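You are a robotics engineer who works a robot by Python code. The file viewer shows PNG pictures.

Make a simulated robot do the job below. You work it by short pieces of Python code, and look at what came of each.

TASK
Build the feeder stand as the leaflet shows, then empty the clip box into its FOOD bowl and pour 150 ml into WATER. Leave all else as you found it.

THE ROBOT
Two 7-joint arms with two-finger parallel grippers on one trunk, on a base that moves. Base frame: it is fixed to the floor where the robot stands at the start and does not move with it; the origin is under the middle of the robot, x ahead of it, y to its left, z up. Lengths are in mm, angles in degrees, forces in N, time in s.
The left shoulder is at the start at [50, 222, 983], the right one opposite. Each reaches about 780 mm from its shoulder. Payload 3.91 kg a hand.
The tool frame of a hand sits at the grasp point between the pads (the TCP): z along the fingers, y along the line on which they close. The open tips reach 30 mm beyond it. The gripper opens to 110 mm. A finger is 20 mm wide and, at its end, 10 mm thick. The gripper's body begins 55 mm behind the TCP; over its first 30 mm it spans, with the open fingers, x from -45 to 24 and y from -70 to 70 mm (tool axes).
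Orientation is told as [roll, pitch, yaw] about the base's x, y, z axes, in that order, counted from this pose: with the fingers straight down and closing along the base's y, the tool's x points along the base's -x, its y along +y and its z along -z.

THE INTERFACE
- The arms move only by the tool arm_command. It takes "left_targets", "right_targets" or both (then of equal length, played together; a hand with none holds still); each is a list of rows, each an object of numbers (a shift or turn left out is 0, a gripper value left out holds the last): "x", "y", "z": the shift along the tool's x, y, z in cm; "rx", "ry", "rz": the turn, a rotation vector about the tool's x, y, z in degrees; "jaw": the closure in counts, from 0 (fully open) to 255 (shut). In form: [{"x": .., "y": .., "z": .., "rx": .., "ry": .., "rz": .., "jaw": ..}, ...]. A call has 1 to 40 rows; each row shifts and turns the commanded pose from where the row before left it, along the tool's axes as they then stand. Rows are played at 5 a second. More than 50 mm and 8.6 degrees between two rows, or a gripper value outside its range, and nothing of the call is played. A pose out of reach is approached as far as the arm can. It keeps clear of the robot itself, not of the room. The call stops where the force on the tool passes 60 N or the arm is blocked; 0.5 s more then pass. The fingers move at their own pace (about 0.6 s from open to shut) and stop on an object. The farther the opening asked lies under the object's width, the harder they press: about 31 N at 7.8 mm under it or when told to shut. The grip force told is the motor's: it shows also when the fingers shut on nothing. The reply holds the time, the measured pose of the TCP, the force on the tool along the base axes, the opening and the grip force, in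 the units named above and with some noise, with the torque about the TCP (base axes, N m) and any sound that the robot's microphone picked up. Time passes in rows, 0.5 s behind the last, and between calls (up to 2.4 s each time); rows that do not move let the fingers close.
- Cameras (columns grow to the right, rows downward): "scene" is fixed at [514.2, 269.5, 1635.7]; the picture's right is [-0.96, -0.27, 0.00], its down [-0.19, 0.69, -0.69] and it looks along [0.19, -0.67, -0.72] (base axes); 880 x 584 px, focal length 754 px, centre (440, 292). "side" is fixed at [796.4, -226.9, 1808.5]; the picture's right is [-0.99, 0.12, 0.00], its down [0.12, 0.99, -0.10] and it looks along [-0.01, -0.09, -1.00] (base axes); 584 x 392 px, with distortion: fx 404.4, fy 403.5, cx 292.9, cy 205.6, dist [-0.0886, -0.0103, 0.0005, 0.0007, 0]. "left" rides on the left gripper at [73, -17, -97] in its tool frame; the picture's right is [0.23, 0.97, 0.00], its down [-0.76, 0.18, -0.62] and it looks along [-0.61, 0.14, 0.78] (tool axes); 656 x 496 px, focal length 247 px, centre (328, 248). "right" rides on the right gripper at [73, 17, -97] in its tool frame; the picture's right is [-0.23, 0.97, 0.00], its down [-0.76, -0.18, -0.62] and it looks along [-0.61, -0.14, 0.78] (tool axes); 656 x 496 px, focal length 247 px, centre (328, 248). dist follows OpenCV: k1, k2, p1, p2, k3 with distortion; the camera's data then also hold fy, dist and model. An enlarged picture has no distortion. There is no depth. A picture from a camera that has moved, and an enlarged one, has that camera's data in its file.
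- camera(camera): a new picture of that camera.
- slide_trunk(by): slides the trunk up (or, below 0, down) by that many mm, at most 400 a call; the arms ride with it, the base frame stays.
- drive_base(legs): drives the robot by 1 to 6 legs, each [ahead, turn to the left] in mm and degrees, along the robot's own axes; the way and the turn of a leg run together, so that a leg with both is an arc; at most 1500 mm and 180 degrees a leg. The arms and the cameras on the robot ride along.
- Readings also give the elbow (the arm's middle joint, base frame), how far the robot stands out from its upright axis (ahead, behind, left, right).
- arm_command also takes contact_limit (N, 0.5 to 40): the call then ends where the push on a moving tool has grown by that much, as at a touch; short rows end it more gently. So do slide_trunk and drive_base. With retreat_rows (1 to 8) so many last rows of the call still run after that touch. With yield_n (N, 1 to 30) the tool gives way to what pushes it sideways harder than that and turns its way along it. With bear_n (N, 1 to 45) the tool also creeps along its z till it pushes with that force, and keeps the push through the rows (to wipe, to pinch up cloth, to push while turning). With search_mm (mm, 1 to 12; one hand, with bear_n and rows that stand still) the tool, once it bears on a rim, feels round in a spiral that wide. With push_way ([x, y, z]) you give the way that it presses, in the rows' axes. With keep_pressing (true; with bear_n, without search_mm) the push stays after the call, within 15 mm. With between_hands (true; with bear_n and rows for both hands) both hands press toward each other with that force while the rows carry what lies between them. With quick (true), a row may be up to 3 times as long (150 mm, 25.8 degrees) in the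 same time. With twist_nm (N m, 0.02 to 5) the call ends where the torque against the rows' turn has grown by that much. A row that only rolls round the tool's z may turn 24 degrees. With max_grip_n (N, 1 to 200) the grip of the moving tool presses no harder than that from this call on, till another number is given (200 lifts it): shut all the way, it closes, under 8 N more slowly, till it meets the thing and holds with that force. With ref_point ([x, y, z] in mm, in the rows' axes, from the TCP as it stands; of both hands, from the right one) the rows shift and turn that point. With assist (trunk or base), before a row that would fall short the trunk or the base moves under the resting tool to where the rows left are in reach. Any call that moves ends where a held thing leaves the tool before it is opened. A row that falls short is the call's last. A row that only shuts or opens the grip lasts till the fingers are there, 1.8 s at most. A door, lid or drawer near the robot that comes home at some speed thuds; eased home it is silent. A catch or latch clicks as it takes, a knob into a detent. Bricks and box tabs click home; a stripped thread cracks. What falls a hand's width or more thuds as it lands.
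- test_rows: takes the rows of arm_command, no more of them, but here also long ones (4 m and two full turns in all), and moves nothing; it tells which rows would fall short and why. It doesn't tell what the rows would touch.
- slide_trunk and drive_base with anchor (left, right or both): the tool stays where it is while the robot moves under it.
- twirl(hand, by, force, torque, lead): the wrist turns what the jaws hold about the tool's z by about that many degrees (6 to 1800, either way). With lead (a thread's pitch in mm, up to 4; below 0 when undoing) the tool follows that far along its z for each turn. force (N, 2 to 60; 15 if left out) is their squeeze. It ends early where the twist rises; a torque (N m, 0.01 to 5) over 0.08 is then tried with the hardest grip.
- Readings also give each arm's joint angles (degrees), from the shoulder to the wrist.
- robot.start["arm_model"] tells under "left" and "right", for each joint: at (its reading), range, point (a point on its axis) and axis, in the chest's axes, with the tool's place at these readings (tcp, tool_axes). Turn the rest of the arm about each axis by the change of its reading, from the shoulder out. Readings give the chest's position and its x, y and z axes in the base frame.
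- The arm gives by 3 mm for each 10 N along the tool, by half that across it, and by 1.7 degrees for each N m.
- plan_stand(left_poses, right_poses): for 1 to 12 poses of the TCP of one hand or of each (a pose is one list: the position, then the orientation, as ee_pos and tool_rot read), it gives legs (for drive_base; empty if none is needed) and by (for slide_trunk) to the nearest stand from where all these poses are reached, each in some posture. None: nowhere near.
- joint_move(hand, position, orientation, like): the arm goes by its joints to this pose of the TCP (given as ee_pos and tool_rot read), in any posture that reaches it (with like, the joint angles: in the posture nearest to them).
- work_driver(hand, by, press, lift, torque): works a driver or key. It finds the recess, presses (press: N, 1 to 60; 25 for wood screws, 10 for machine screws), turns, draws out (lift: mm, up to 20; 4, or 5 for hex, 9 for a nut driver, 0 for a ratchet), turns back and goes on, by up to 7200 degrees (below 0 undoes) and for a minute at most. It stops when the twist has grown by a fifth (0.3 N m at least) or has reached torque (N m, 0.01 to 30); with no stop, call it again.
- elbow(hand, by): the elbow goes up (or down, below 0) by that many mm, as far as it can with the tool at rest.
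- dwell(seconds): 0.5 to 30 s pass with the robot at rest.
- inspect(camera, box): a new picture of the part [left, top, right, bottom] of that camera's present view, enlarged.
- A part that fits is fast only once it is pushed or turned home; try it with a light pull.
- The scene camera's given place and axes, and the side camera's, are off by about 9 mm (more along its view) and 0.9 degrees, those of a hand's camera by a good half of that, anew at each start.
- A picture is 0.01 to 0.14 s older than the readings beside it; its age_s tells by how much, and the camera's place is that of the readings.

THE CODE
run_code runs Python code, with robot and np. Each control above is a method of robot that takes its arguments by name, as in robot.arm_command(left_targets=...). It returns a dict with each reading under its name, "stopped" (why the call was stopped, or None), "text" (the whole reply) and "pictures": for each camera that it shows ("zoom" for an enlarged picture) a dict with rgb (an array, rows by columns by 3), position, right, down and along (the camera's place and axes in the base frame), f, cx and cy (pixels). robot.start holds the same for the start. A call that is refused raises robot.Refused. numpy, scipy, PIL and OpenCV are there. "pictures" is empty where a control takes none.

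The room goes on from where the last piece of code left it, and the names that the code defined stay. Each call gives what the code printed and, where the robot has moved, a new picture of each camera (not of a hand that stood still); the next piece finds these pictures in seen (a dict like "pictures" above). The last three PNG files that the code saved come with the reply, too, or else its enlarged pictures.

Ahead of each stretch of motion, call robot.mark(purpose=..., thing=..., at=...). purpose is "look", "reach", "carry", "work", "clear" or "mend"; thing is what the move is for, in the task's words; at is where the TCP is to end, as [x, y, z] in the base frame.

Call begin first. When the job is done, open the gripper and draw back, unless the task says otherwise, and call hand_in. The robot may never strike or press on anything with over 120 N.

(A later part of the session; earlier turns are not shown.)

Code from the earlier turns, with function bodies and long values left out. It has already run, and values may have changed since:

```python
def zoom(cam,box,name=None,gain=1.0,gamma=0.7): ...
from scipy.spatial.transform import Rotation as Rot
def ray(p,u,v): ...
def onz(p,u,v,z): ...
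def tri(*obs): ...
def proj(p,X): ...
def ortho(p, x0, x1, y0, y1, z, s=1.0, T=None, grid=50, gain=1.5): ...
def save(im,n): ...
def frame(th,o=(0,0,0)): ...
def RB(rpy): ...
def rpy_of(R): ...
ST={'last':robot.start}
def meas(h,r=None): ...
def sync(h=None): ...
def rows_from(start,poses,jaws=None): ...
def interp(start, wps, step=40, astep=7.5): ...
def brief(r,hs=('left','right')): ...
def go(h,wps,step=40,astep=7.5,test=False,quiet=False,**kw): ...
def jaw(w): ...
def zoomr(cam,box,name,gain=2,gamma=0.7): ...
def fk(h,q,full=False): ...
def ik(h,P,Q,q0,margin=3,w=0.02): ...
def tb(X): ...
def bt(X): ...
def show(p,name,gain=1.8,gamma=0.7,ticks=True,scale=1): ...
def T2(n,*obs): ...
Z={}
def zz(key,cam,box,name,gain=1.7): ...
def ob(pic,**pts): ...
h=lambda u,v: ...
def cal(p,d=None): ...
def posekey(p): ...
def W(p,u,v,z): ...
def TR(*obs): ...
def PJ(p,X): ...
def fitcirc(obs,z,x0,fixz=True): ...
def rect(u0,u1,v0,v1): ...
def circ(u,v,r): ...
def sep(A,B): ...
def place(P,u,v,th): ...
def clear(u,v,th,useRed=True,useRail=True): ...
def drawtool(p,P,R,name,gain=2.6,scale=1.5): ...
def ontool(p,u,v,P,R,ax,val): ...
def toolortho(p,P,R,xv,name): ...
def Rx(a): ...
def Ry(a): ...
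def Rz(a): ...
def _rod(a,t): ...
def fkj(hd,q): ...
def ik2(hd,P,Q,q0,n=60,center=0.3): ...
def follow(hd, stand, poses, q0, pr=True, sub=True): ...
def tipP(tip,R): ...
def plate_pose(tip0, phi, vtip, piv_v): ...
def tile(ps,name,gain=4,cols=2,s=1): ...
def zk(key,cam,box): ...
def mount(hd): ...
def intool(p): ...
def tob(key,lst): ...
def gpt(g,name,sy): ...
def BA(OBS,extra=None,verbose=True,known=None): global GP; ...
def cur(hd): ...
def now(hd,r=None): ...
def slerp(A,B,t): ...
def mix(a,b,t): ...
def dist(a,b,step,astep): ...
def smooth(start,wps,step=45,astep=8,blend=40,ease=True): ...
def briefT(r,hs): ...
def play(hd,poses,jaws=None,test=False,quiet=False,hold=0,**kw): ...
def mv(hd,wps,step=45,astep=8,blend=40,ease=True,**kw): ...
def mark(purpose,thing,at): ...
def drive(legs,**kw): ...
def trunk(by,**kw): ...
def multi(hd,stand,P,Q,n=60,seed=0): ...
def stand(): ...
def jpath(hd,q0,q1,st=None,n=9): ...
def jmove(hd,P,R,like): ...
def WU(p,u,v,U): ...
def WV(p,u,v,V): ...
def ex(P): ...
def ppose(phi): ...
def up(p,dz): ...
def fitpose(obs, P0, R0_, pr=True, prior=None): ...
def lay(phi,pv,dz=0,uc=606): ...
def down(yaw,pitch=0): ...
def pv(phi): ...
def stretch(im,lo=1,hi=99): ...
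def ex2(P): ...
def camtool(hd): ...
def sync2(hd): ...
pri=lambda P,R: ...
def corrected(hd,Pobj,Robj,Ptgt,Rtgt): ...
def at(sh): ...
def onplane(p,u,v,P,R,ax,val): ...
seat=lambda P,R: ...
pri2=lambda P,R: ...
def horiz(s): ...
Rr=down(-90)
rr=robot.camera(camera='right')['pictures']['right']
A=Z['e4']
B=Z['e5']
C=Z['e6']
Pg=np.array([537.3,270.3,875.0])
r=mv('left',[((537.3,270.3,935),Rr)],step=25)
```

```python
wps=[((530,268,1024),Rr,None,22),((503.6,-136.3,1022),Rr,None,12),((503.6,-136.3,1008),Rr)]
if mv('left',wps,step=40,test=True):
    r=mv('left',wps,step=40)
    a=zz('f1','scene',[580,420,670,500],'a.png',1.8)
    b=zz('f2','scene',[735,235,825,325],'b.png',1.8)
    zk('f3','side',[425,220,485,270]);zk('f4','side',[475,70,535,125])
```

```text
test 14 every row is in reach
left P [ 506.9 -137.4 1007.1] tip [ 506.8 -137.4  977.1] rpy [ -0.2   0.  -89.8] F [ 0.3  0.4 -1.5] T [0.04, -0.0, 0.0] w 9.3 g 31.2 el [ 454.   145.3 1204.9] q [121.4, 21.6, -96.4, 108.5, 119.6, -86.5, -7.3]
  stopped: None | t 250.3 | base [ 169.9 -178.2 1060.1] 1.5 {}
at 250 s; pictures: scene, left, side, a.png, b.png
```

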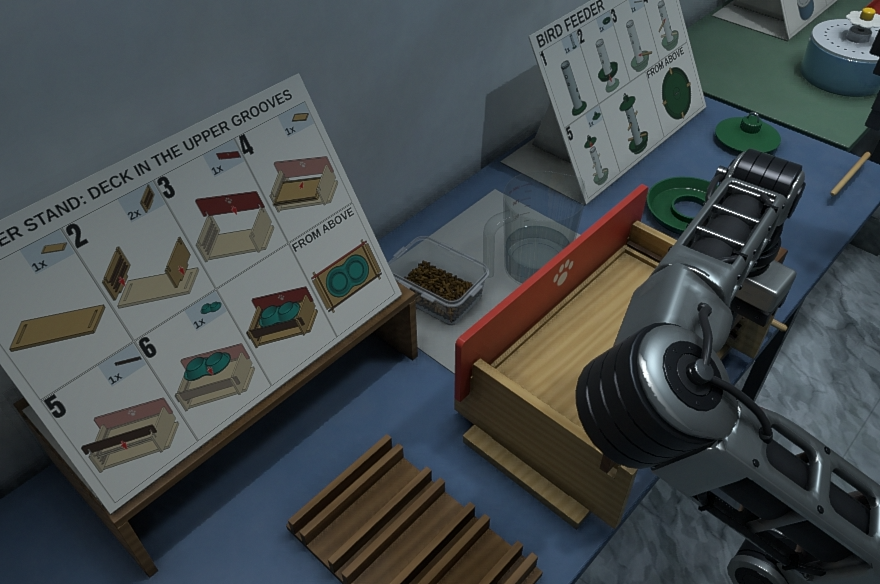

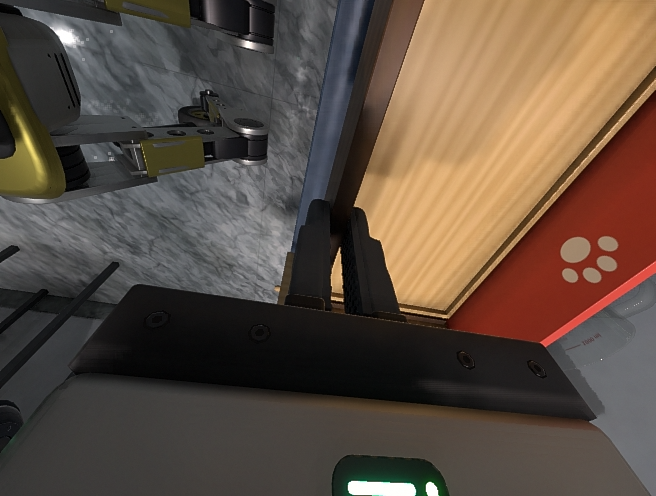

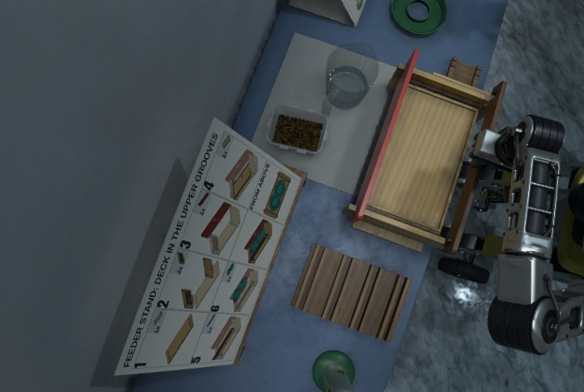

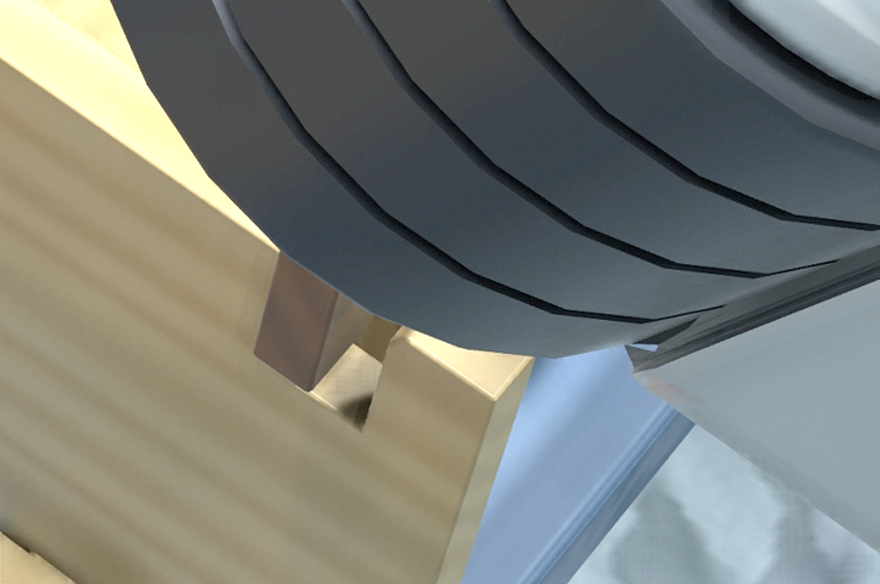

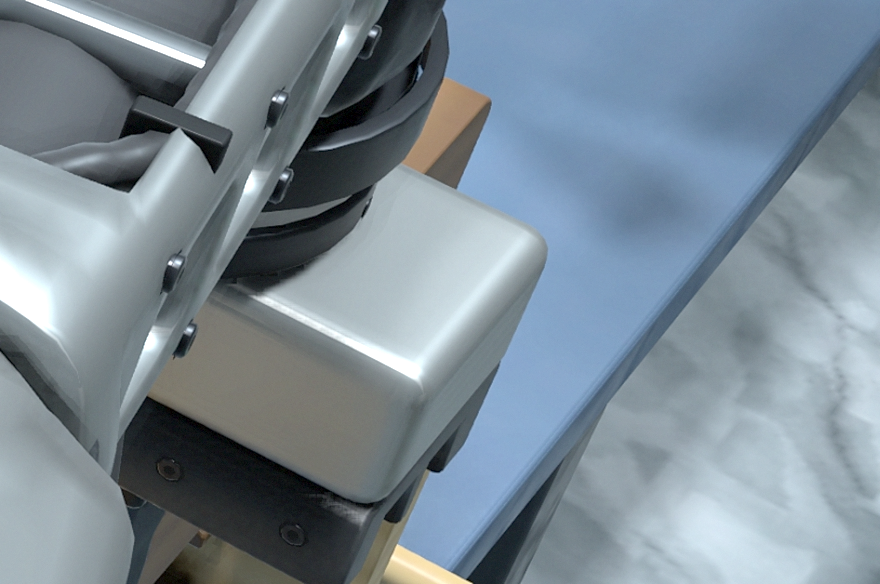

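```python
show(Z['f3'],'a.png',1.8,0.8,False);show(Z['f4'],'b.png',1.8,0.8,False)
```

```text
at 250 s; pictures: a.png, b.png
```

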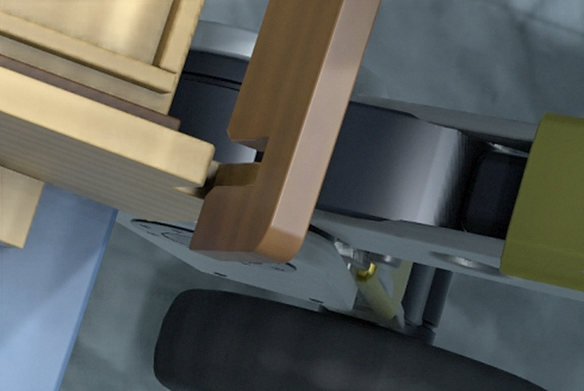

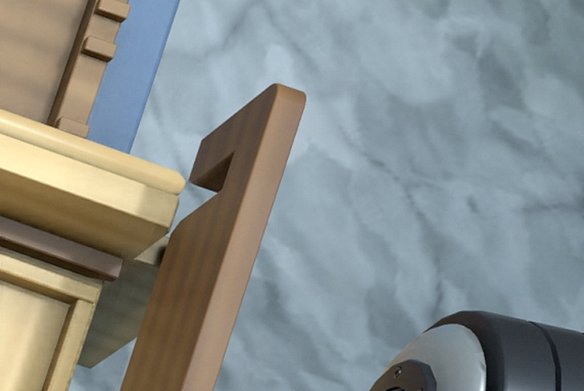

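```python
F1,F2,F3,F4=[Z[k] for k in ('f1','f2','f3','f4')]
pl=TR((F3,190,248),(F1,254,353));print('left bottom rear',pl, 'front',W(F1,310,391,pl[0][2]))
pr=TR((F4,306,96),(F2,491,99));print('right top front',pr,'rear',W(F4,276,85,pr[0][2]))
for U in (pl[0][0],):
    print('left notch',[WU(F3,*q,U) for q in [(268,137),(260,164),(228,131),(217,165)]])
print('left top',[W(F3,*q,993.5) for q in [(268,250),(300,257),(345,0),(379,0)]])
Ur=W(F4,276,85,pr[0][2])[0]
print('right notch',[WU(F4,*q,Ur) for q in [(235,151),(222,191),(190,181),(172,232),(202,140)]])
print('right top',[W(F4,*q,993.5) for q in [(276,85),(306,97),(181,391),(213,391)]])
print('side left top edge', W(F3,213,145,937.5), W(F3,202,186,937.5), W(F3,0,67,937.5), W(F3,0,113,937.5))
print('side right top edge', W(F4,180,197,937.5), W(F4,168,228,937.5), W(F4,0,133,937.5), W(F4,0,170,937.5))
```

```text
left bottom rear (array([509.9,  59.7, 942.3]), [0.2, 0.2]) front [500.6  59.7 942.3]
right top front (array([ 501.8, -329.5,  992.1]), [0.1, 0.1]) rear [ 511.9 -329.6  992.1]
left notch [array([509.9,  27.6, 972. ]), array([509.9,  35.3, 972.6]), array([509.9,  25.2, 942.2]), array([509.9,  35.2, 942.4])]
left top [array([508.7,  59. , 993.5]), array([500.3,  57.8, 993.5]), array([509.8, -10.2, 993.5]), array([501.4, -13.3, 993.5])]
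right notch [array([ 511.9, -313.2,  976.3]), array([ 511.9, -298.8,  976.4]), array([ 511.9, -315.3,  946.1]), array([ 511.9, -296.8,  945.1]), array([ 511.9, -331.1,  944.8])]
right top [array([ 512.4, -328.8,  993.5]), array([ 502.3, -328.3,  993.5]), array([ 510.9, -222.6,  993.5]), array([ 501.5, -226.1,  993.5])]
side left top edge [510.9  29.6 937.5] [510.2  41.5 937.5] [573.8  29.6 937.5] [569.7  41.8 937.5]
side right top edge [ 510.4 -313.5  937.5] [ 510.9 -301.7  937.5] [ 574.6 -313.8  937.5] [ 570.6 -301.4  937.5]
at 250 s; pictures: none, as the robot has not moved
```

```python
Rr2=Rz(-0.22)@Rr
mark('carry','front rail',(503.6,-136.6,945))
r=mv('left',[((501.8,-136.4,995),Rr2,None,4),((501.8,-136.4,980),Rr2)],step=8,contact_limit=4)
zk('f3','side',[425,220,485,270]);zk('f4','side',[470,70,530,125])
show(Z['f3'],'a.png',1.8,0.8,False);show(Z['f4'],'b.png',1.8,0.8,False)
zz('f1','scene',[580,440,660,510],'c.png',1.8);
```

```text
left P [ 502.6 -137.3  979.4] tip [ 502.6 -137.3  949.4] rpy [ -0.1   0.  -90.3] F [ 0.8  0.7 -1.3] T [0.04, -0.01, 0.0] w 9.3 g 30.7 el [ 459.9  144.9 1197.8] q [119.5, 21.5, -99.0, 111.7, 116.6, -82.5, -6.0]
  stopped: None | t 252.0 | base [ 169.9 -178.2 1061.3] 1.5 {}
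at 252 s; pictures: scene, left, side, a.png, b.png, c.png
```

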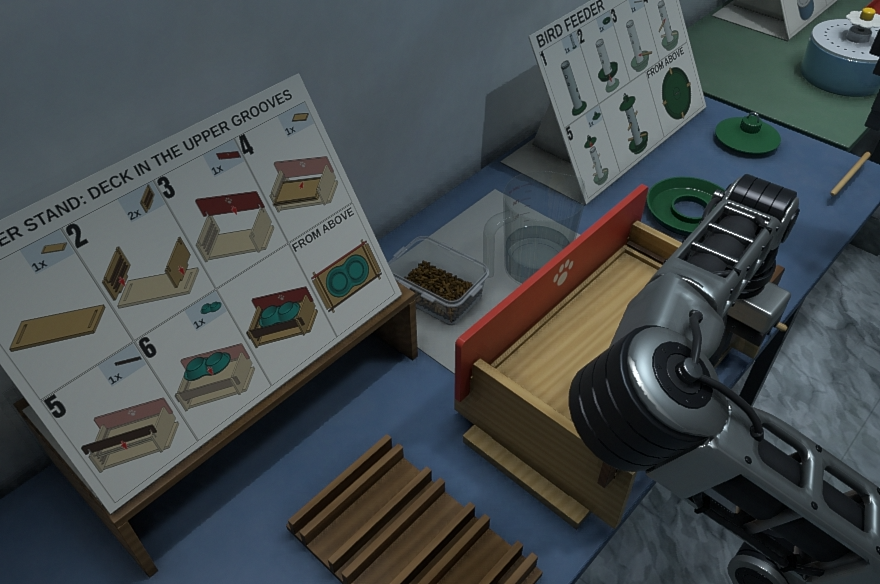

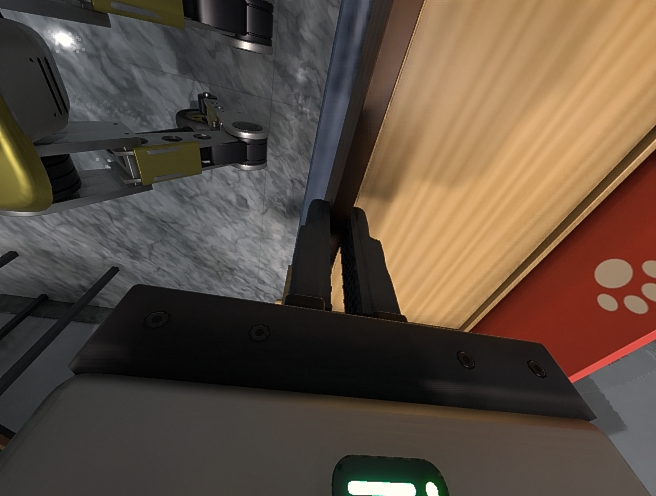

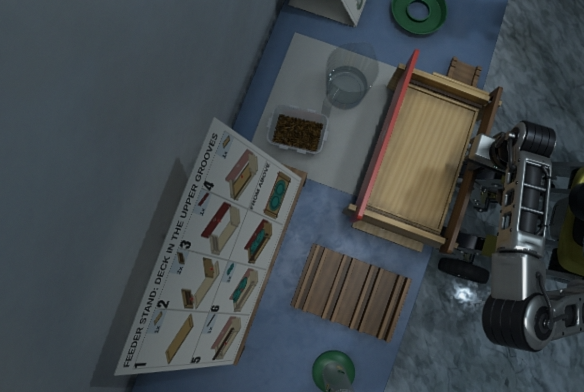

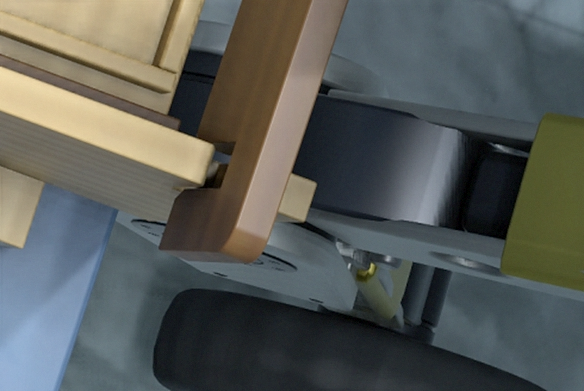

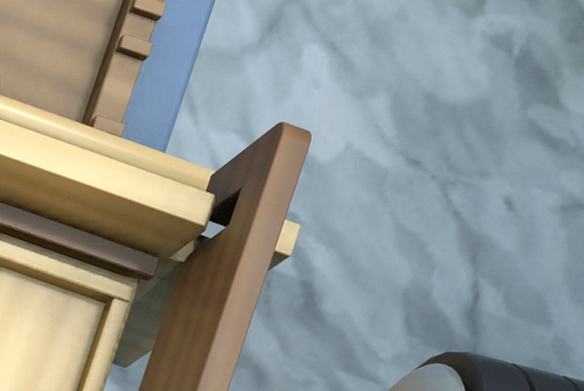

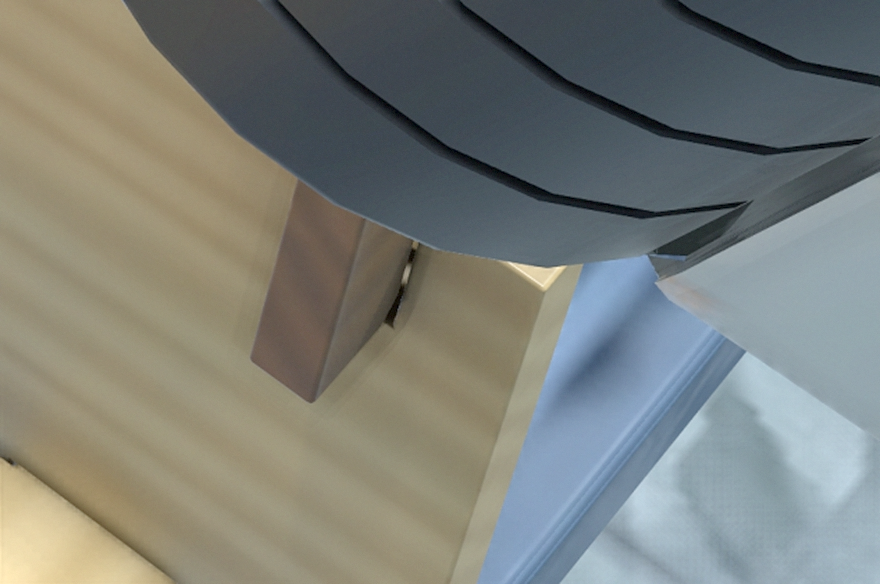

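```python
Rr2=Rz(-0.1)@Rr
r=mv('left',[((503.6,-136.4,974),Rr2,None,2),((503.6,-136.4,941),Rr2)],step=6,contact_limit=8)
zk('f3','side',[425,220,485,270]);zk('f4','side',[470,70,530,125])
show(Z['f3'],'a.png',1.8,0.8,False);show(Z['f4'],'b.png',1.8,0.8,False)
zz('f1','scene',[580,450,660,520],'c.png',1.8);
```

```text
left P [ 504.4 -136.2  944.6] tip [ 504.4 -136.2  914.6] rpy [ -0.1   0.1 -90.2] F [-0.4  0.1  0. ] T [0.06, 0.02, 0.08] w 9.3 g 31.2 el [ 468.2  147.7 1182.6] q [115.9, 21.2, -101.6, 113.6, 111.8, -79.3, -4.2]
  stopped: stopped in row 8 (left hand): the force on the tool changed by as much as was asked; the commanded pose now lies on the row's line, as far along as the tool got | t 254.4 | base [ 170.  -178.3 1061.2] 1.5 {}
at 254 s; pictures: scene, left, side, a.png, b.png, c.png
```

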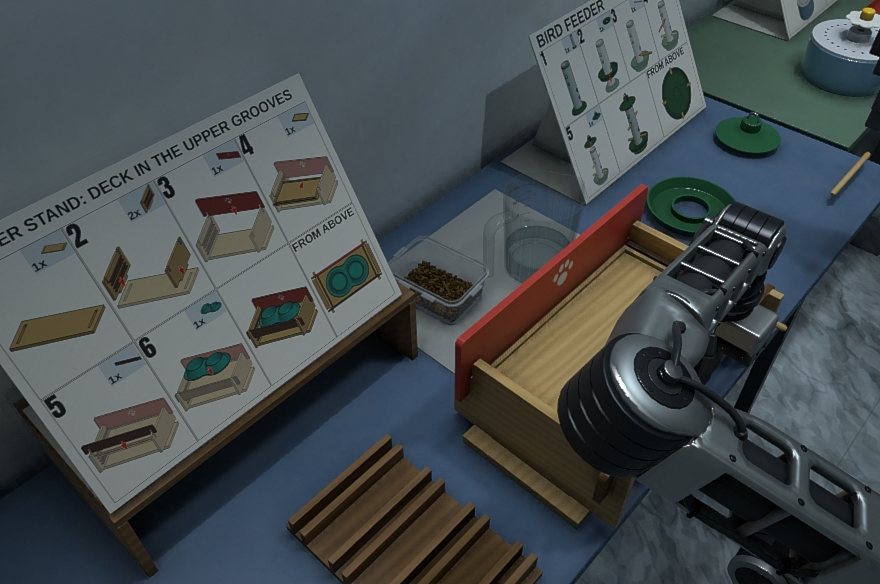

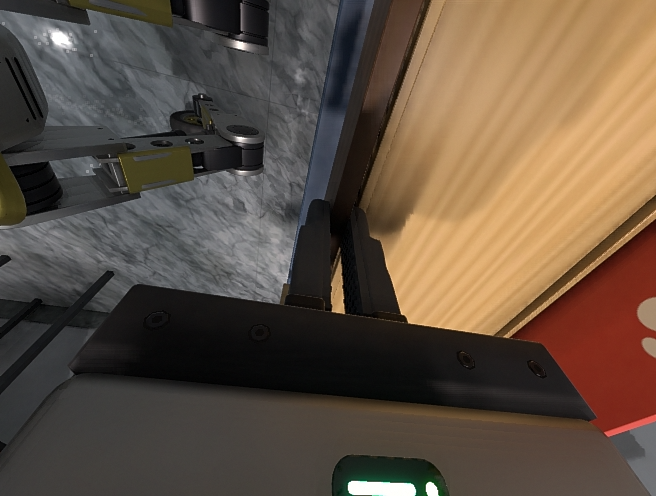

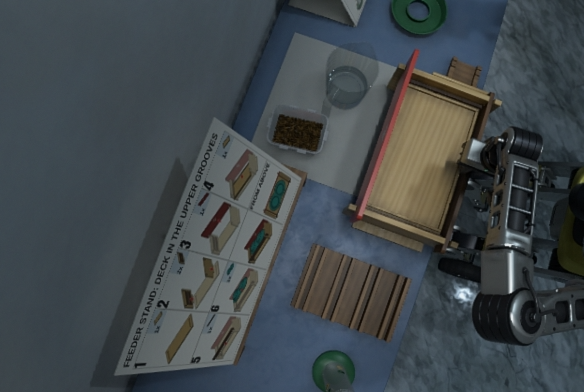

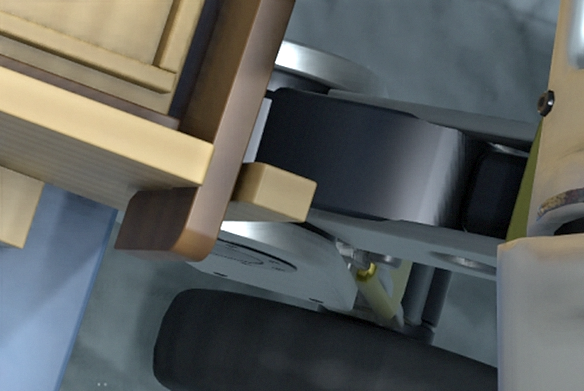

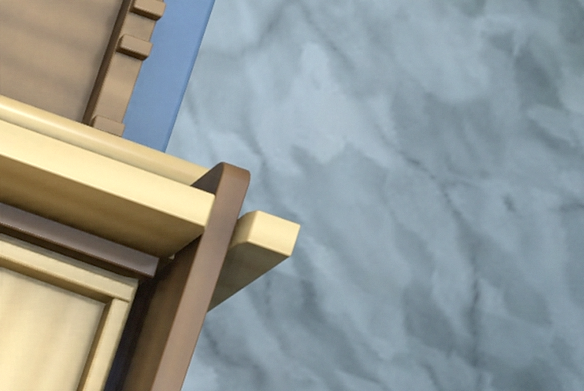

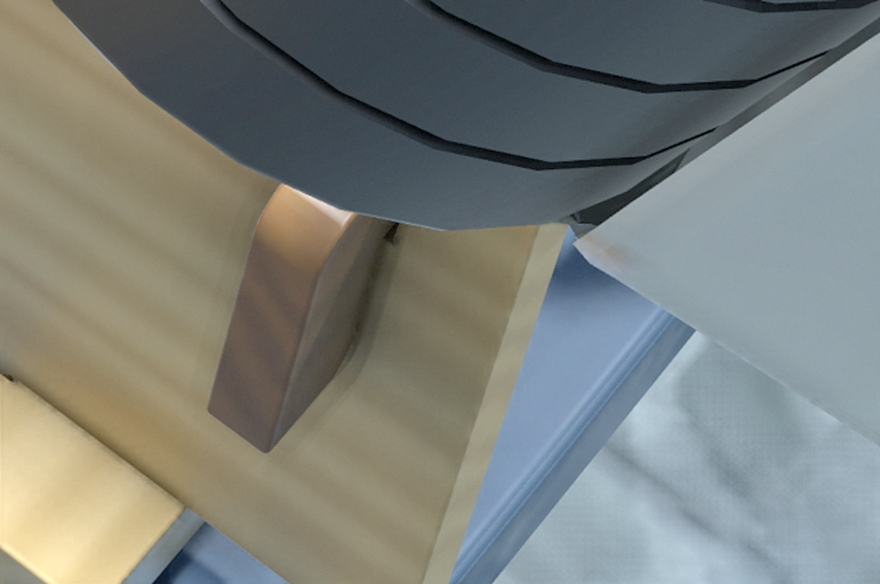

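```python
zz('b1','scene',[380,228,500,330],'a.png',2.0)
zz('b2','side',[258,98,338,162],'b.png',1.7)
show(Z['j2'],'c.png',1.8,0.8,False)
```

```text
at 254 s; pictures: a.png, b.png, c.png
```

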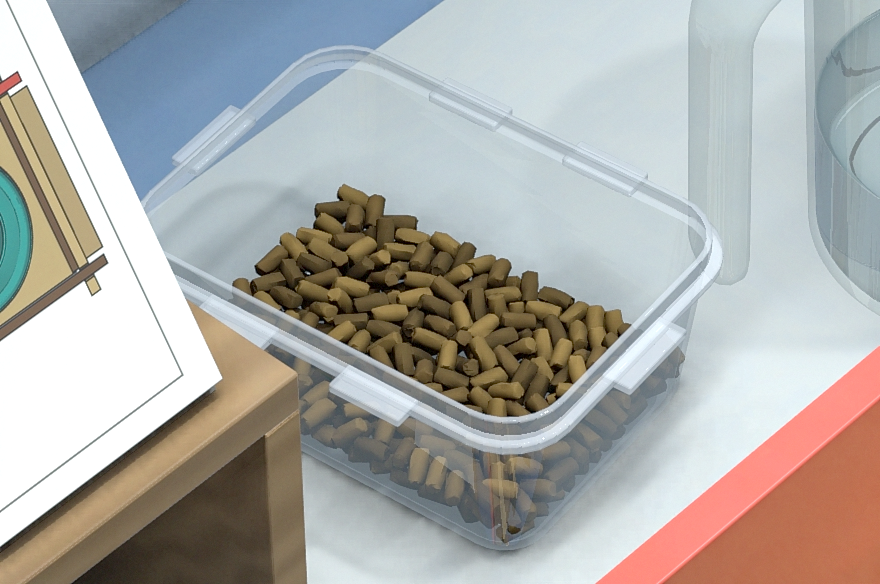

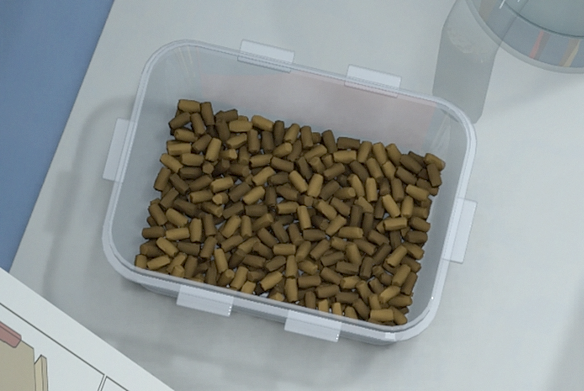

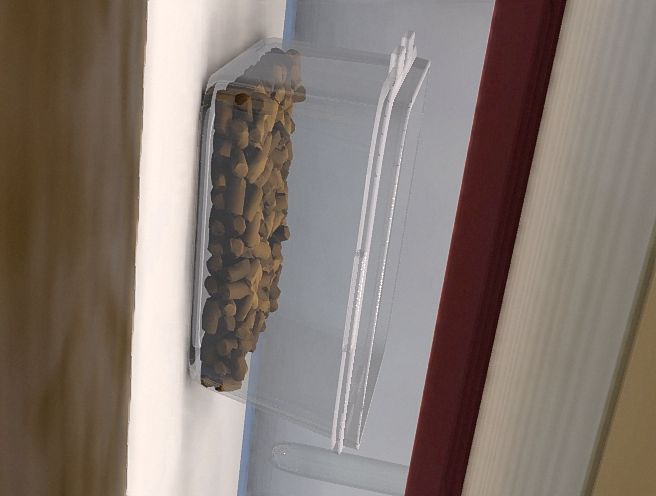

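```python
A=Z['b1'];B=Z['b2']
prs={'near+':((629,392),(463,263)),'near-':((685,334),(477,201)),'Ln_n':((398,424),(337,341)),'Ln_f':((330,391),(285,329)),'Lf_n':((268,349),(228,316)),
'Rn_n':((648,175),(401,76)),'Rn_f':((580,143),(350,65)),'Rf_n':((513,110),(294,52)),'Rf_f':((446,78),(243,41)),'far+':((172,158),(103,178)),'far-':((231,106),(118,119))}
PT={}
for k,(a,b) in prs.items():
    PT[k]=TR((A,*a),(B,*b)); print(k,PT[k])
zz('g1','scene',[465,165,605,305],'a.png',2.0)
zz('g2','side',[305,35,395,125],'b.png',1.7)
```

```text
near+ (array([ 826.3, -105.9,  853.9]), [0.4, 0.4])
near- (array([ 829.7, -131.7,  853.1]), [0.4, 0.4])
Ln_n (array([862.3, -59.2, 852.9]), [0.3, 0.3])
Ln_f (array([883.5, -56.7, 852.1]), [0.4, 0.4])
Lf_n (array([905.5, -54.8, 853. ]), [1.1, 1.1])
Rn_n (array([ 875.3, -169.5,  853.7]), [0.1, 0.1])
Rn_f (array([ 896.1, -166.1,  854.7]), [0.3, 0.3])
Rf_n (array([ 918.7, -164. ,  854. ]), [0.1, 0.1])
Rf_f (array([ 939.5, -160.3,  855.6]), [0.2, 0.2])
far+ (array([972.2, -88.4, 855. ]), [0.2, 0.2])
far- (array([ 975. , -113.2,  855.3]), [0.0, 0.0])
at 254 s; pictures: a.png, b.png
```

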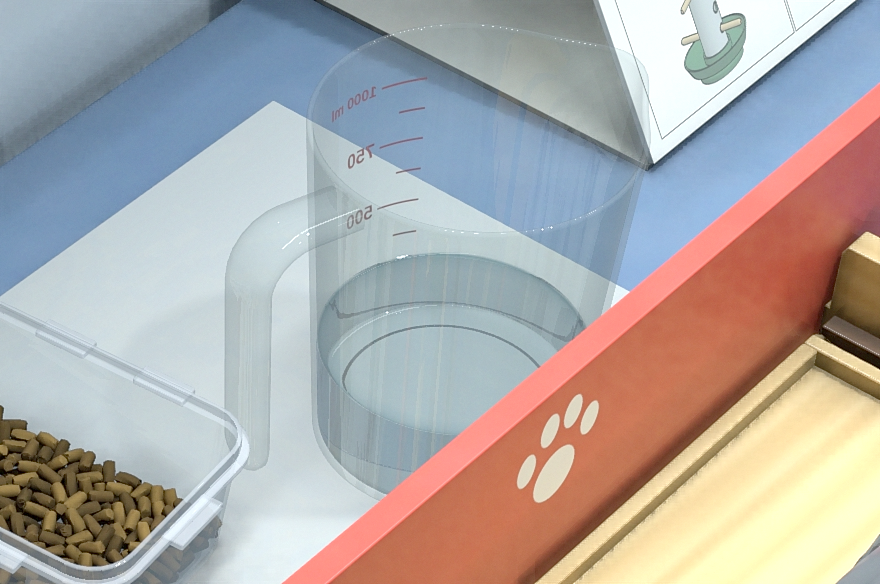

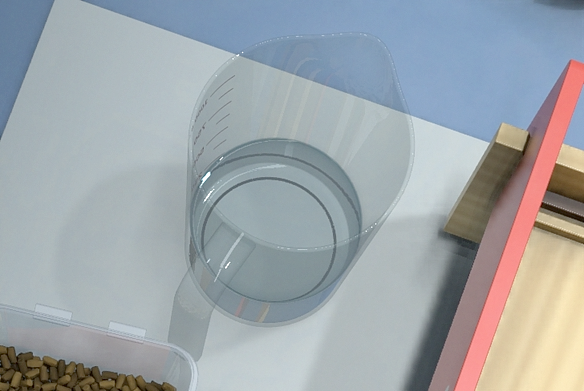

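```python
BC=np.array([900.8,-109.8,0]);BR=Rz(7.05)
def bl(X): return np.round(BR.T@(np.array(X)-BC),1)
zz('b3','scene',[430,270,500,330],'a.png',2.0)
zz('b4','side',[296,110,332,160],'b.png',1.7)
show(Z['j5'],'c.png',1.8,0.8,False)
for z in (857,860):
    print(z,[bl(W(B,*q,z)) for q in [(160,48),(310,72),(310,77),(473,150),(466,150),(260,314),(262,300),(137,100),(143,102),(450,110),(425,322)]])
print([bl(W(B,*q,806)) for q in [(180,100),(446,160),(405,324),(137,266)]])
```

```text
857 [array([ 63.5, -44.2, 857. ]), array([  2.9, -48.3, 857. ]), array([  2.5, -46.3, 857. ]), array([-67.4, -32. , 857. ]), array([-64.7, -31.4, 857. ]), array([ -0.2,  52.1, 857. ]), array([  0.3,  46.4, 857. ]), array([ 67.4, -21.3, 857. ]), array([ 64.9, -21. , 857. ]), array([-54.9, -45.9, 857. ]), array([-64.3,  40.3, 857. ])]
860 [array([ 63.1, -43.1, 860. ]), array([  2.8, -47.2, 860. ]), array([  2.3, -45.2, 860. ]), array([-67.3, -31. , 860. ]), array([-64.6, -30.4, 860. ]), array([ -0.4,  52.8, 860. ]), array([  0.2,  47.2, 860. ]), array([ 67. , -20.3, 860. ]), array([ 64.5, -20.1, 860. ]), array([-54.9, -44.9, 860. ]), array([-64.3,  41.1, 860. ])]
[array([ 56.3, -41.6, 806. ]), array([-58.1, -42. , 806. ]), array([-57. ,  30.2, 806. ]), array([ 57.2,  31.8, 806. ])]
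at 254 s; pictures: a.png, b.png, c.png
```

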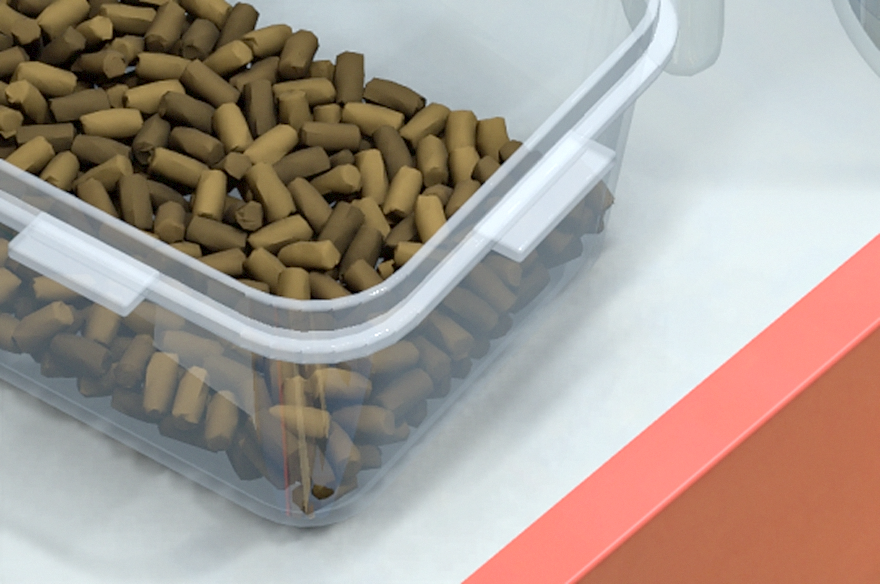

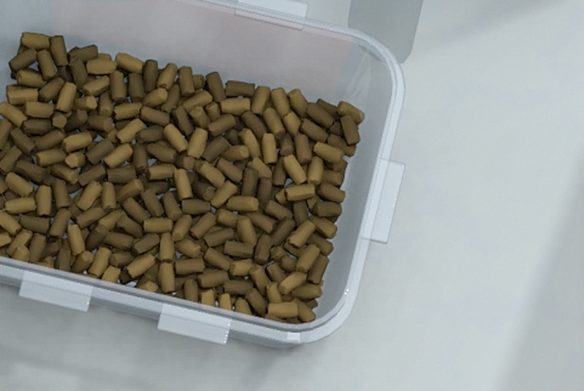

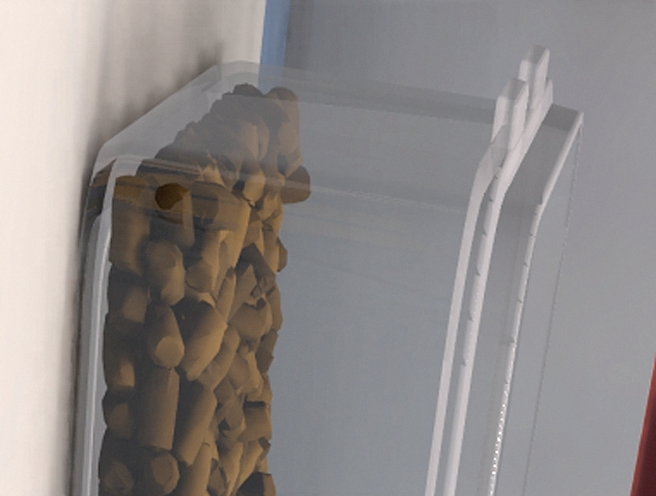

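```python
am=robot.start['arm_model']; print(am['left'])
zz('g3','scene',[495,165,595,245],'a.png',2.2)
zz('g4','side',[320,36,384,100],'b.png',1.7)
zz('g5','scene',[475,205,545,285],'c.png',2.0)
```

```text
{'at': [99.51, -4.31, -65.64, 74.64, 93.45, -115.17, 81.83], 'range': [[-66.0, 170.0], [-23.0, 147.0], [-147.0, 147.0], [2.0, 144.0], [-164.0, 164.0], [-115.0, 115.0], [-172.0, 172.0]], 'point': [[50.0, 157.8, 0.0], [50.0, 222.2, 0.0], [137.8, 215.5, 14.7], [340.0, 181.7, 57.0], [371.6, 102.5, 97.2], [397.0, -72.9, 180.4], [397.0, -72.9, 125.4]], 'axis': [[0.0, -1.0, 0.0], [-0.1653, 0.0, 0.9862], [-0.9835, 0.0751, -0.1648], [0.12, -0.4112, -0.9036], [-0.1296, 0.8959, -0.425], [-0.9897, -0.1431, 0.0002], [0.0002, -0.0003, 1.0]], 'slides': [False, False, False, False, False, False, False], 'tcp': [396.9, -72.9, -9.6], 'tool_axes': [[-1.0, -0.001, 0.0002], [-0.001, 1.0, 0.0003], [-0.0002, 0.0003, -1.0]]}
at 254 s; pictures: a.png, b.png, c.png
```

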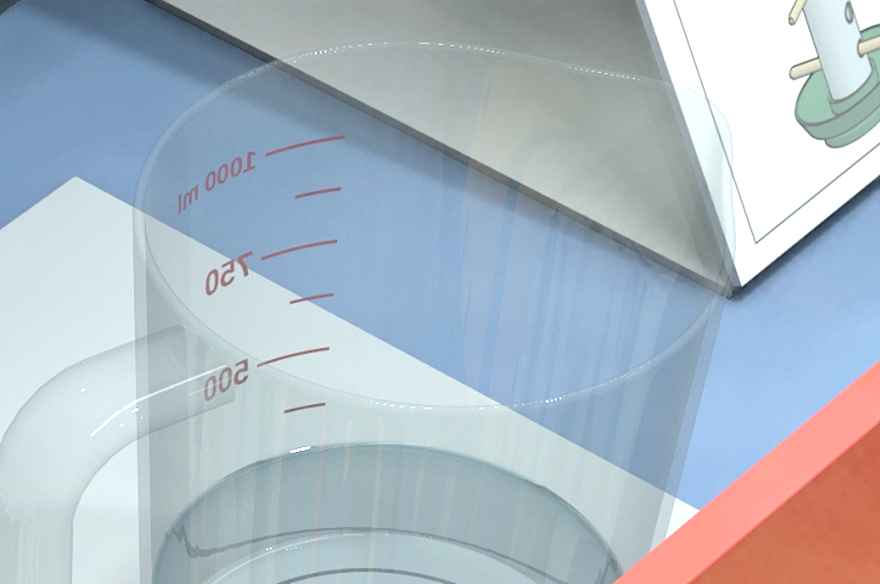

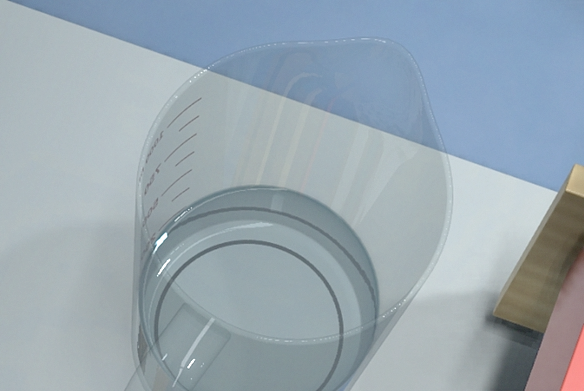

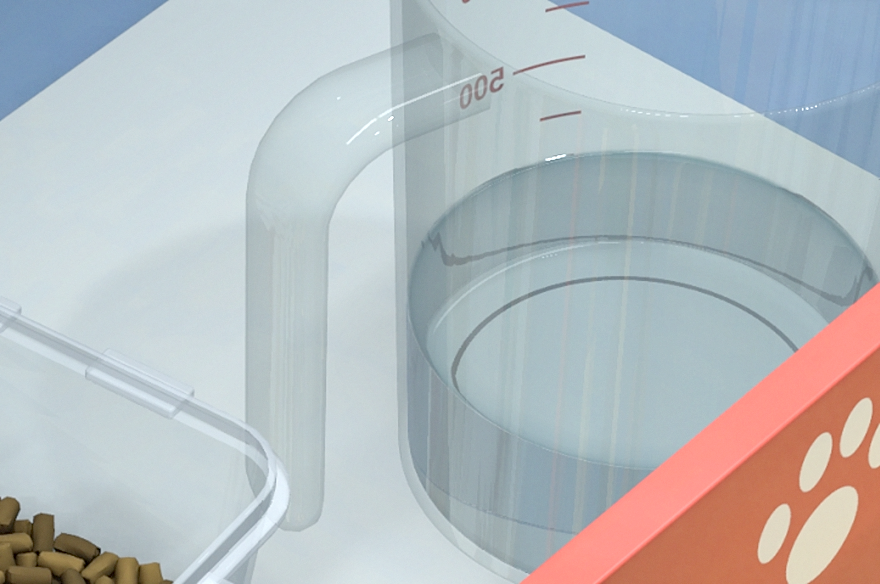

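```python
G3,G4,G5=Z['g3'],Z['g4'],Z['g5']
rim3=[(420,42),(340,47),(268,63),(200,102),(150,165),(141,215),(160,277),(260,362),(330,390),(410,406),(540,403),(640,375),(700,328)]
rim4=[(255,44),(200,73),(165,113),(143,175),(145,250),(185,303),(235,333),(275,341),(320,340),(400,306),(435,260),(450,205)]
x,e=fitcirc([(G3,rim3),(G4,rim4)],950,[825,-260,58],fixz=False);print('rim',x,e)
JZ=x[3];JC=x[:2]
sp=[W(G4,*q,JZ) for q in [(310,41),(345,39),(370,38),(390,41),(404,49),(414,64),(423,85),(434,120),(445,150)]]
for s in sp:
    d=s[:2]-JC;print(np.round(np.hypot(*d),1),np.round(np.degrees(np.arctan2(d[1],d[0])),1))
print([ (np.round(np.hypot(*(W(G3,*q,JZ)[:2]-JC)),1),np.round(np.degrees(np.arctan2(*(W(G3,*q,JZ)[:2]-JC)[::-1])),1)) for q in [(520,54),(580,68),(640,78),(690,90),(722,112),(732,140),(736,200)]])
w5=[(600,151),(555,157),(500,178),(455,212),(420,258),(409,310),(425,368),(470,418),(540,455),(600,467),(700,157),(780,186),(840,233)]
w4=[(260,186),(210,194),(180,215),(150,255),(141,300),(320,201),(355,235),(377,285)]
x,e=fitcirc([(G5,w5),(G4,w4)],845,[825,-260,50],fixz=False);print('water',x,e)
f5=[(620,278),(540,291),(480,328),(454,378),(700,287),(790,342)]
f4=[(245,241),(200,253),(165,290),(158,320),(300,258),(335,300),(342,335)]
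x,e=fitcirc([(G5,f5),(G4,f4)],805,[825,-260,40],fixz=False);print('ring',x,e)
print('marks')
for a,b in [((343,137),(201,98)),((340,189),(201,115)),((336,241),(198,133)),((332,295),(195,151)),((328,349),(191,170)),((325,405),(189,187))]:
    X,e=TR((G3,*a),(G4,*b));print(X,e,np.hypot(*(X[:2]-JC)))
```

```text
rim [ 826.4 -260.4   59.   948.3] 2.272065888649216
60.1 -75.9
63.7 -87.8
67.6 -95.4
70.2 -101.4
70.6 -106.4
68.3 -111.9
64.8 -119.0
60.1 -131.5
59.2 -143.5
[(np.float64(58.8), np.float64(-70.1)), (np.float64(60.3), np.float64(-82.3)), (np.float64(65.3), np.float64(-92.7)), (np.float64(70.0), np.float64(-100.7)), (np.float64(70.7), np.float64(-108.3)), (np.float64(67.4), np.float64(-115.5)), (np.float64(61.0), np.float64(-132.2))]
water [ 825.9 -259.6   50.9  846.4] 1.1799404980977712
ring [ 826.3 -259.1   39.4  820. ] 1.0428065513951736
marks
[ 874.  -295.1  924.6] [0.2, 0.2] 58.84196327025423
[ 872.7 -294.6  911.9] [0.6, 0.6] 57.58343656312738
[ 872.1 -294.   898.6] [0.5, 0.5] 56.74514670551266
[ 871.6 -293.6  884.4] [0.5, 0.5] 56.05268985264827
[ 871.  -292.8  870.1] [0.1, 0.1] 55.12229428360184
[ 870.3 -292.9  854.6] [0.2, 0.2] 54.62361663269631
at 254 s; pictures: none, as the robot has not moved
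```

```python
sc=robot.camera(camera='scene')['pictures']['scene']; sd=robot.camera(camera='side')['pictures']['side']
print('leaflet br',TR((sc,402,293),(sd,301,170)),'tr',TR((sc,299,75),(sd,215,118)))
OB={'back':((702,-333,879),(713,61,988)),'sideL':((481,29,819),(730,41,937.5)),'sideR':((481,-313,819),(730,-301,937.5)),'rail':((498,-333,880),(509,61,933)),
'deck':((510,-301,801),(702,29,909)),'table':((486,-900,760),(1058,870,801)),'rack':((505,133,801),(770,293,840)),'riser':((838,-12,801),(1058,437,935)),'birdleaf':((857,-760,801),(1058,-441,1090)),'wall':((1058,-900,0),(1200,900,2000))}
CY={'bowlL':((609,-75),58,901,950),'bowlR':((609,-197),58,901,950),'tube':((611,408),33,801,1013),'jug':((826,-260),61,801,948.5),'spout':((812,-312),19,900,948.5),'handle':((849,-176),12,825,925),'handle2':((844,-195),12,905,930)}
def sd_box(X,lo,hi):
    d=np.maximum(np.array(lo)-X,X-np.array(hi));return np.linalg.norm(np.maximum(d,0),axis=1)+np.minimum(d.max(1),0)
def sd_cyl(X,c,r,z0,z1):
    d=np.c_[np.hypot(X[:,0]-c[0],X[:,1]-c[1])-r,np.maximum(z0-X[:,2],X[:,2]-z1)];return np.linalg.norm(np.maximum(d,0),axis=1)+np.minimum(d.max(1),0)
LF=[np.array([848,-2,937.]),np.array([945,-2,1215.])]
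def clear(X,rad=0,skip=()):
    best=(1e9,None)
    for k,(lo,hi) in OB.items():
        if k not in skip: best=min(best,((sd_box(X,lo,hi)-rad).min(),k))
    for k,c in CY.items():
        if k not in skip: best=min(best,((sd_cyl(X,*c)-rad).min(),k))
    a=(LF[1]-LF[0]);L=np.linalg.norm(a);a/=L;n=np.array([a[2],0,-a[0]]);Y=np.c_[(X-LF[0])@a,X[:,1],(X-LF[0])@n]
    best=min(best,((sd_box(Y,(0,-4,-2),(L,432,100))-rad).min(),'leaflet'))
    return best
def grid(xs,ys,zs): return np.array([[x,y,z] for x in xs for y in ys for z in zs],float)
def hand_pts(hd,w=20):
    s=-1 if hd=='left' else 1
    body=grid([-45,-24,0,24],np.linspace(-57,57,7),[-55,-85,-105]);fing=grid([-10,10],[-w/2-15,w/2+15],[-55,-25,0])
    tip=grid([-10,10],[-w/2-10,w/2+10],[30]);cam=grid([55,92],[s*17-17,s*17+17],[-82,-120])
    return np.vstack([body,fing,tip,cam])
def arm_clear(hd,S,q,P,R,skip=(),w=20):
    Rs=Rz(S[2]);o=np.array([S[0],S[1],S[3]]);pts=np.array(fkj(hd,q)[3])@Rs.T+o
    c1=clear(hand_pts(hd,w)@R.T+P,0,skip)
    seg=lambda a,b,n=8:np.array([a+(b-a)*t for t in np.linspace(0,1,n)])
    c2=clear(np.vstack([seg(pts[1],pts[3]),seg(pts[3],pts[5],10)]),55,skip);c3=clear(seg(pts[5],pts[6],3),48,skip)
    return min(c1,c2,c3)
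def rotax(ax,a): return Rot.from_rotvec(np.array(ax,float)/np.linalg.norm(ax)*np.radians(a)).as_matrix()
# box frame: origin rim middle
BO=np.array([900.8,-109.8,860.]);
def rr(a,b,rc,z,n=4):
    o=[]
    for sx,sy,a0 in [(1,1,0),(-1,1,90),(-1,-1,180),(1,-1,270)]:
        for t in np.radians(np.linspace(a0,a0+90,n)): o.append([sx*(a-rc)+rc*np.cos(t),sy*(b-rc)+rc*np.sin(t),z])
    o=np.array(o);return np.vstack([o,(o+np.roll(o,1,0))/2])
BOXP=np.vstack([rr(66,47.5,17,0),rr(69,51,20,-8),rr(63,44,15,-30),rr(61,42,14,-45),rr(59.5,40.5,13,-58),grid([-32,-11,11,32],[-55.5,55.5],[-7]),grid([-73.5,73.5],[-13,13],[-7])])
def box_grasp(camside,depth=26):
    Rg=Ry(-6.6)@down(-90*camside)   # camside +1: camera to +y of the box
    top=np.array([-68.5,0,0]);tip=top+Rg[:,2]*depth
    return tip-Rg[:,2]*30,Rg
def pour_pose(lip,da,beta,th,lipB):
    d=np.array([np.cos(np.radians(da)),np.sin(np.radians(da)),0]);Rb=rotax(np.cross([0,0,1],d),th)@Rz(da-beta)
    return np.array(lip)-Rb@lipB,Rb
S2=(265,-175.7,1.5,1061)
qL=np.array(ST['last']['left_joint angles'])
for cs in (1,-1):
    Pg_,Rg_=box_grasp(cs);P=BO+BR@Pg_;R=BR@Rg_
    print('cam',cs,P,np.round(R[:,2],2),np.round(R[:,0],2))
    for s in multi('left',S2,P,R,n=30): print('  ',np.round(s[0]),round(s[1]),np.round(s[2]),arm_clear('left',S2,s[0],P,R))
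```

```text
Traceback (most recent call last):
  File "code154", line 3, in <module>
    print('leaflet br',TR((sc,402,293),(sd,301,170)),'tr',TR((sc,299,75),(sd,215,118)))
                       ~~^^^^^^^^^^^^^^^^^^^^^^^^^^^
  File "code38", line 4, in TR
    X,e=tri(*[(cal(p),u,v) for p,u,v in obs]); return tb(X),e
               ~~~^^^
  File "code35", line 28, in cal
    d=CAL[p['cam']] if d is None else d
          ~^^^^^^^
KeyError: 'cam'
at 254 s; pictures: none, as the robot has not moved
```

```python
sc['cam']='scene';sd['cam']='side'
print('leaflet br',TR((sc,402,293),(sd,301,170)),'tr',TR((sc,299,75),(sd,215,118)))
OB={'back':((702,-333,879),(713,61,988)),'sideL':((481,29,819),(730,41,937.5)),'sideR':((481,-313,819),(730,-301,937.5)),'rail':((498,-333,880),(509,61,933)),
'deck':((510,-301,801),(702,29,909)),'table':((486,-900,760),(1058,870,801)),'rack':((505,133,801),(770,293,840)),'riser':((838,-12,801),(1058,437,935)),'birdleaf':((857,-760,801),(1058,-441,1090)),'wall':((1058,-900,0),(1200,900,2000))}
CY={'bowlL':((609,-75),58,901,950),'bowlR':((609,-197),58,901,950),'tube':((611,408),33,801,1013),'jug':((826,-260),61,801,948.5),'spout':((812,-312),19,900,948.5),'handle':((849,-176),12,825,925),'handle2':((844,-195),12,905,930)}
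def sd_box(X,lo,hi):
    d=np.maximum(np.array(lo)-X,X-np.array(hi));return np.linalg.norm(np.maximum(d,0),axis=1)+np.minimum(d.max(1),0)
def sd_cyl(X,c,r,z0,z1):
    d=np.c_[np.hypot(X[:,0]-c[0],X[:,1]-c[1])-r,np.maximum(z0-X[:,2],X[:,2]-z1)];return np.linalg.norm(np.maximum(d,0),axis=1)+np.minimum(d.max(1),0)
LF=[TR((sc,402,293),(sd,301,170))[0],TR((sc,299,75),(sd,215,118))[0]];LF[0][1]=LF[1][1]=0
def clear(X,rad=0,skip=()):
    best=(1e9,None)
    for k,(lo,hi) in OB.items():
        if k not in skip: best=min(best,((sd_box(X,lo,hi)-rad).min(),k))
    for k,c in CY.items():
        if k not in skip: best=min(best,((sd_cyl(X,*c)-rad).min(),k))
    a=(LF[1]-LF[0]);L=np.linalg.norm(a);a/=L;n=np.array([a[2],0,-a[0]]);Y=np.c_[(X-LF[0])@a,X[:,1],(X-LF[0])@n]
    best=min(best,((sd_box(Y,(0,-4,-2),(L,432,100))-rad).min(),'leaflet'))
    return (round(float(best[0]),1),best[1])
def grid(xs,ys,zs): return np.array([[x,y,z] for x in xs for y in ys for z in zs],float)
def hand_pts(hd,w=20):
    s=-1 if hd=='left' else 1
    body=grid([-45,-24,0,24],np.linspace(-57,57,7),[-55,-85,-105]);fing=grid([-10,10],[-w/2-15,w/2+15],[-55,-25,0])
    tip=grid([-10,10],[-w/2-10,w/2+10],[30]);cam=grid([55,92],[s*17-17,s*17+17],[-82,-120])
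    return np.vstack([body,fing,tip,cam])
def arm_clear(hd,S,q,P,R,skip=(),w=20):
    Rs=Rz(S[2]);o=np.array([S[0],S[1],S[3]]);pts=np.array(fkj(hd,q)[3])@Rs.T+o
    c1=clear(hand_pts(hd,w)@R.T+P,0,skip)
    seg=lambda a,b,n=8:np.array([a+(b-a)*t for t in np.linspace(0,1,n)])
    c2=clear(np.vstack([seg(pts[1],pts[3]),seg(pts[3],pts[5],10)]),55,skip);c3=clear(seg(pts[5],pts[6],3),48,skip)
    return min(c1,c2,c3)
def rotax(ax,a): return Rot.from_rotvec(np.array(ax,float)/np.linalg.norm(ax)*np.radians(a)).as_matrix()
BO=np.array([900.8,-109.8,860.]);
def rrect(a,b,rc,z,n=4):
    o=[]
    for sx,sy,a0 in [(1,1,0),(-1,1,90),(-1,-1,180),(1,-1,270)]:
        for t in np.radians(np.linspace(a0,a0+90,n)): o.append([sx*(a-rc)+rc*np.cos(t),sy*(b-rc)+rc*np.sin(t),z])
    o=np.array(o);return np.vstack([o,(o+np.roll(o,1,0))/2])
BOXP=np.vstack([rrect(66,47.5,17,0),rrect(69,51,20,-8),rrect(63,44,15,-30),rrect(61,42,14,-45),rrect(59.5,40.5,13,-58),grid([-32,-11,11,32],[-55.5,55.5],[-7]),grid([-73.5,73.5],[-13,13],[-7])])
def box_grasp(camside,depth=26):
    Rg=Ry(-6.6)@down(-90*camside)   # camside +1: camera to +y of the box
    top=np.array([-68.5,0,0]);tip=top+Rg[:,2]*depth
    return tip-Rg[:,2]*30,Rg
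def pour_pose(lip,da,beta,th,lipB):
    d=np.array([np.cos(np.radians(da)),np.sin(np.radians(da)),0]);Rb=rotax(np.cross([0,0,1],d),th)@Rz(da-beta)
    return np.array(lip)-Rb@lipB,Rb
S2=(265,-175.7,1.5,1061)
qL=np.array(ST['last']['left_joint angles'])
for cs in (1,-1):
    Pg_,Rg_=box_grasp(cs);P=BO+BR@Pg_;R=BR@Rg_
    print('cam',cs,P,np.round(R[:,2],2),np.round(R[:,0],2))
    for s in multi('left',S2,P,R,n=30): print('  ',np.round(s[0]),round(s[1]),np.round(s[2]),arm_clear('left',S2,s[0],P,R))
```

```text
leaflet br (array([858. ,  -2.3, 919.1]), [4.5, 4.5]) tr (array([ 996.8,   14.2, 1192.9]), [0.3, 0.3])
cam 1 [ 832.4 -118.3  864. ] [ 0.1  0.  -1. ] [-0.1  1.  -0. ]
   [ 105.    4. -123.   59.  -65.   68.  143.] 24 [ 599.   60. 1130.] (2.7, 'handle')
   [ 108.    3. -128.   59.  120.  -66.  -38.] 19 [ 597.   53. 1139.] (2.7, 'handle')
   [  60.  -13.  -18.   59.    7. -113.  -61.] 2 [570. -18. 932.] (-59.8, 'bowlL')
cam -1 [ 832.4 -118.3  864. ] [ 0.1  0.  -1. ] [ 0.1 -1.  -0. ]
   [ 107.    3. -127.   59.  -60.   66.  -38.] 20 [ 597.   54. 1138.] (-3.1, 'jug')
   [  77.    6.  -66.   59. -119.   98.  -38.] 17 [ 601.   70. 1001.] (-18.1, 'back')
   [  73.    5.  -59.   59.   54. -101.  140.] 14 [598.  62. 986.] (-25.7, 'back')
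   [  59.  -14.  -17.   59.    6. -113.  119.] 2 [569. -21. 931.] (-60.4, 'bowlL')
at 254 s; pictures: none, as the robot has not moved
```

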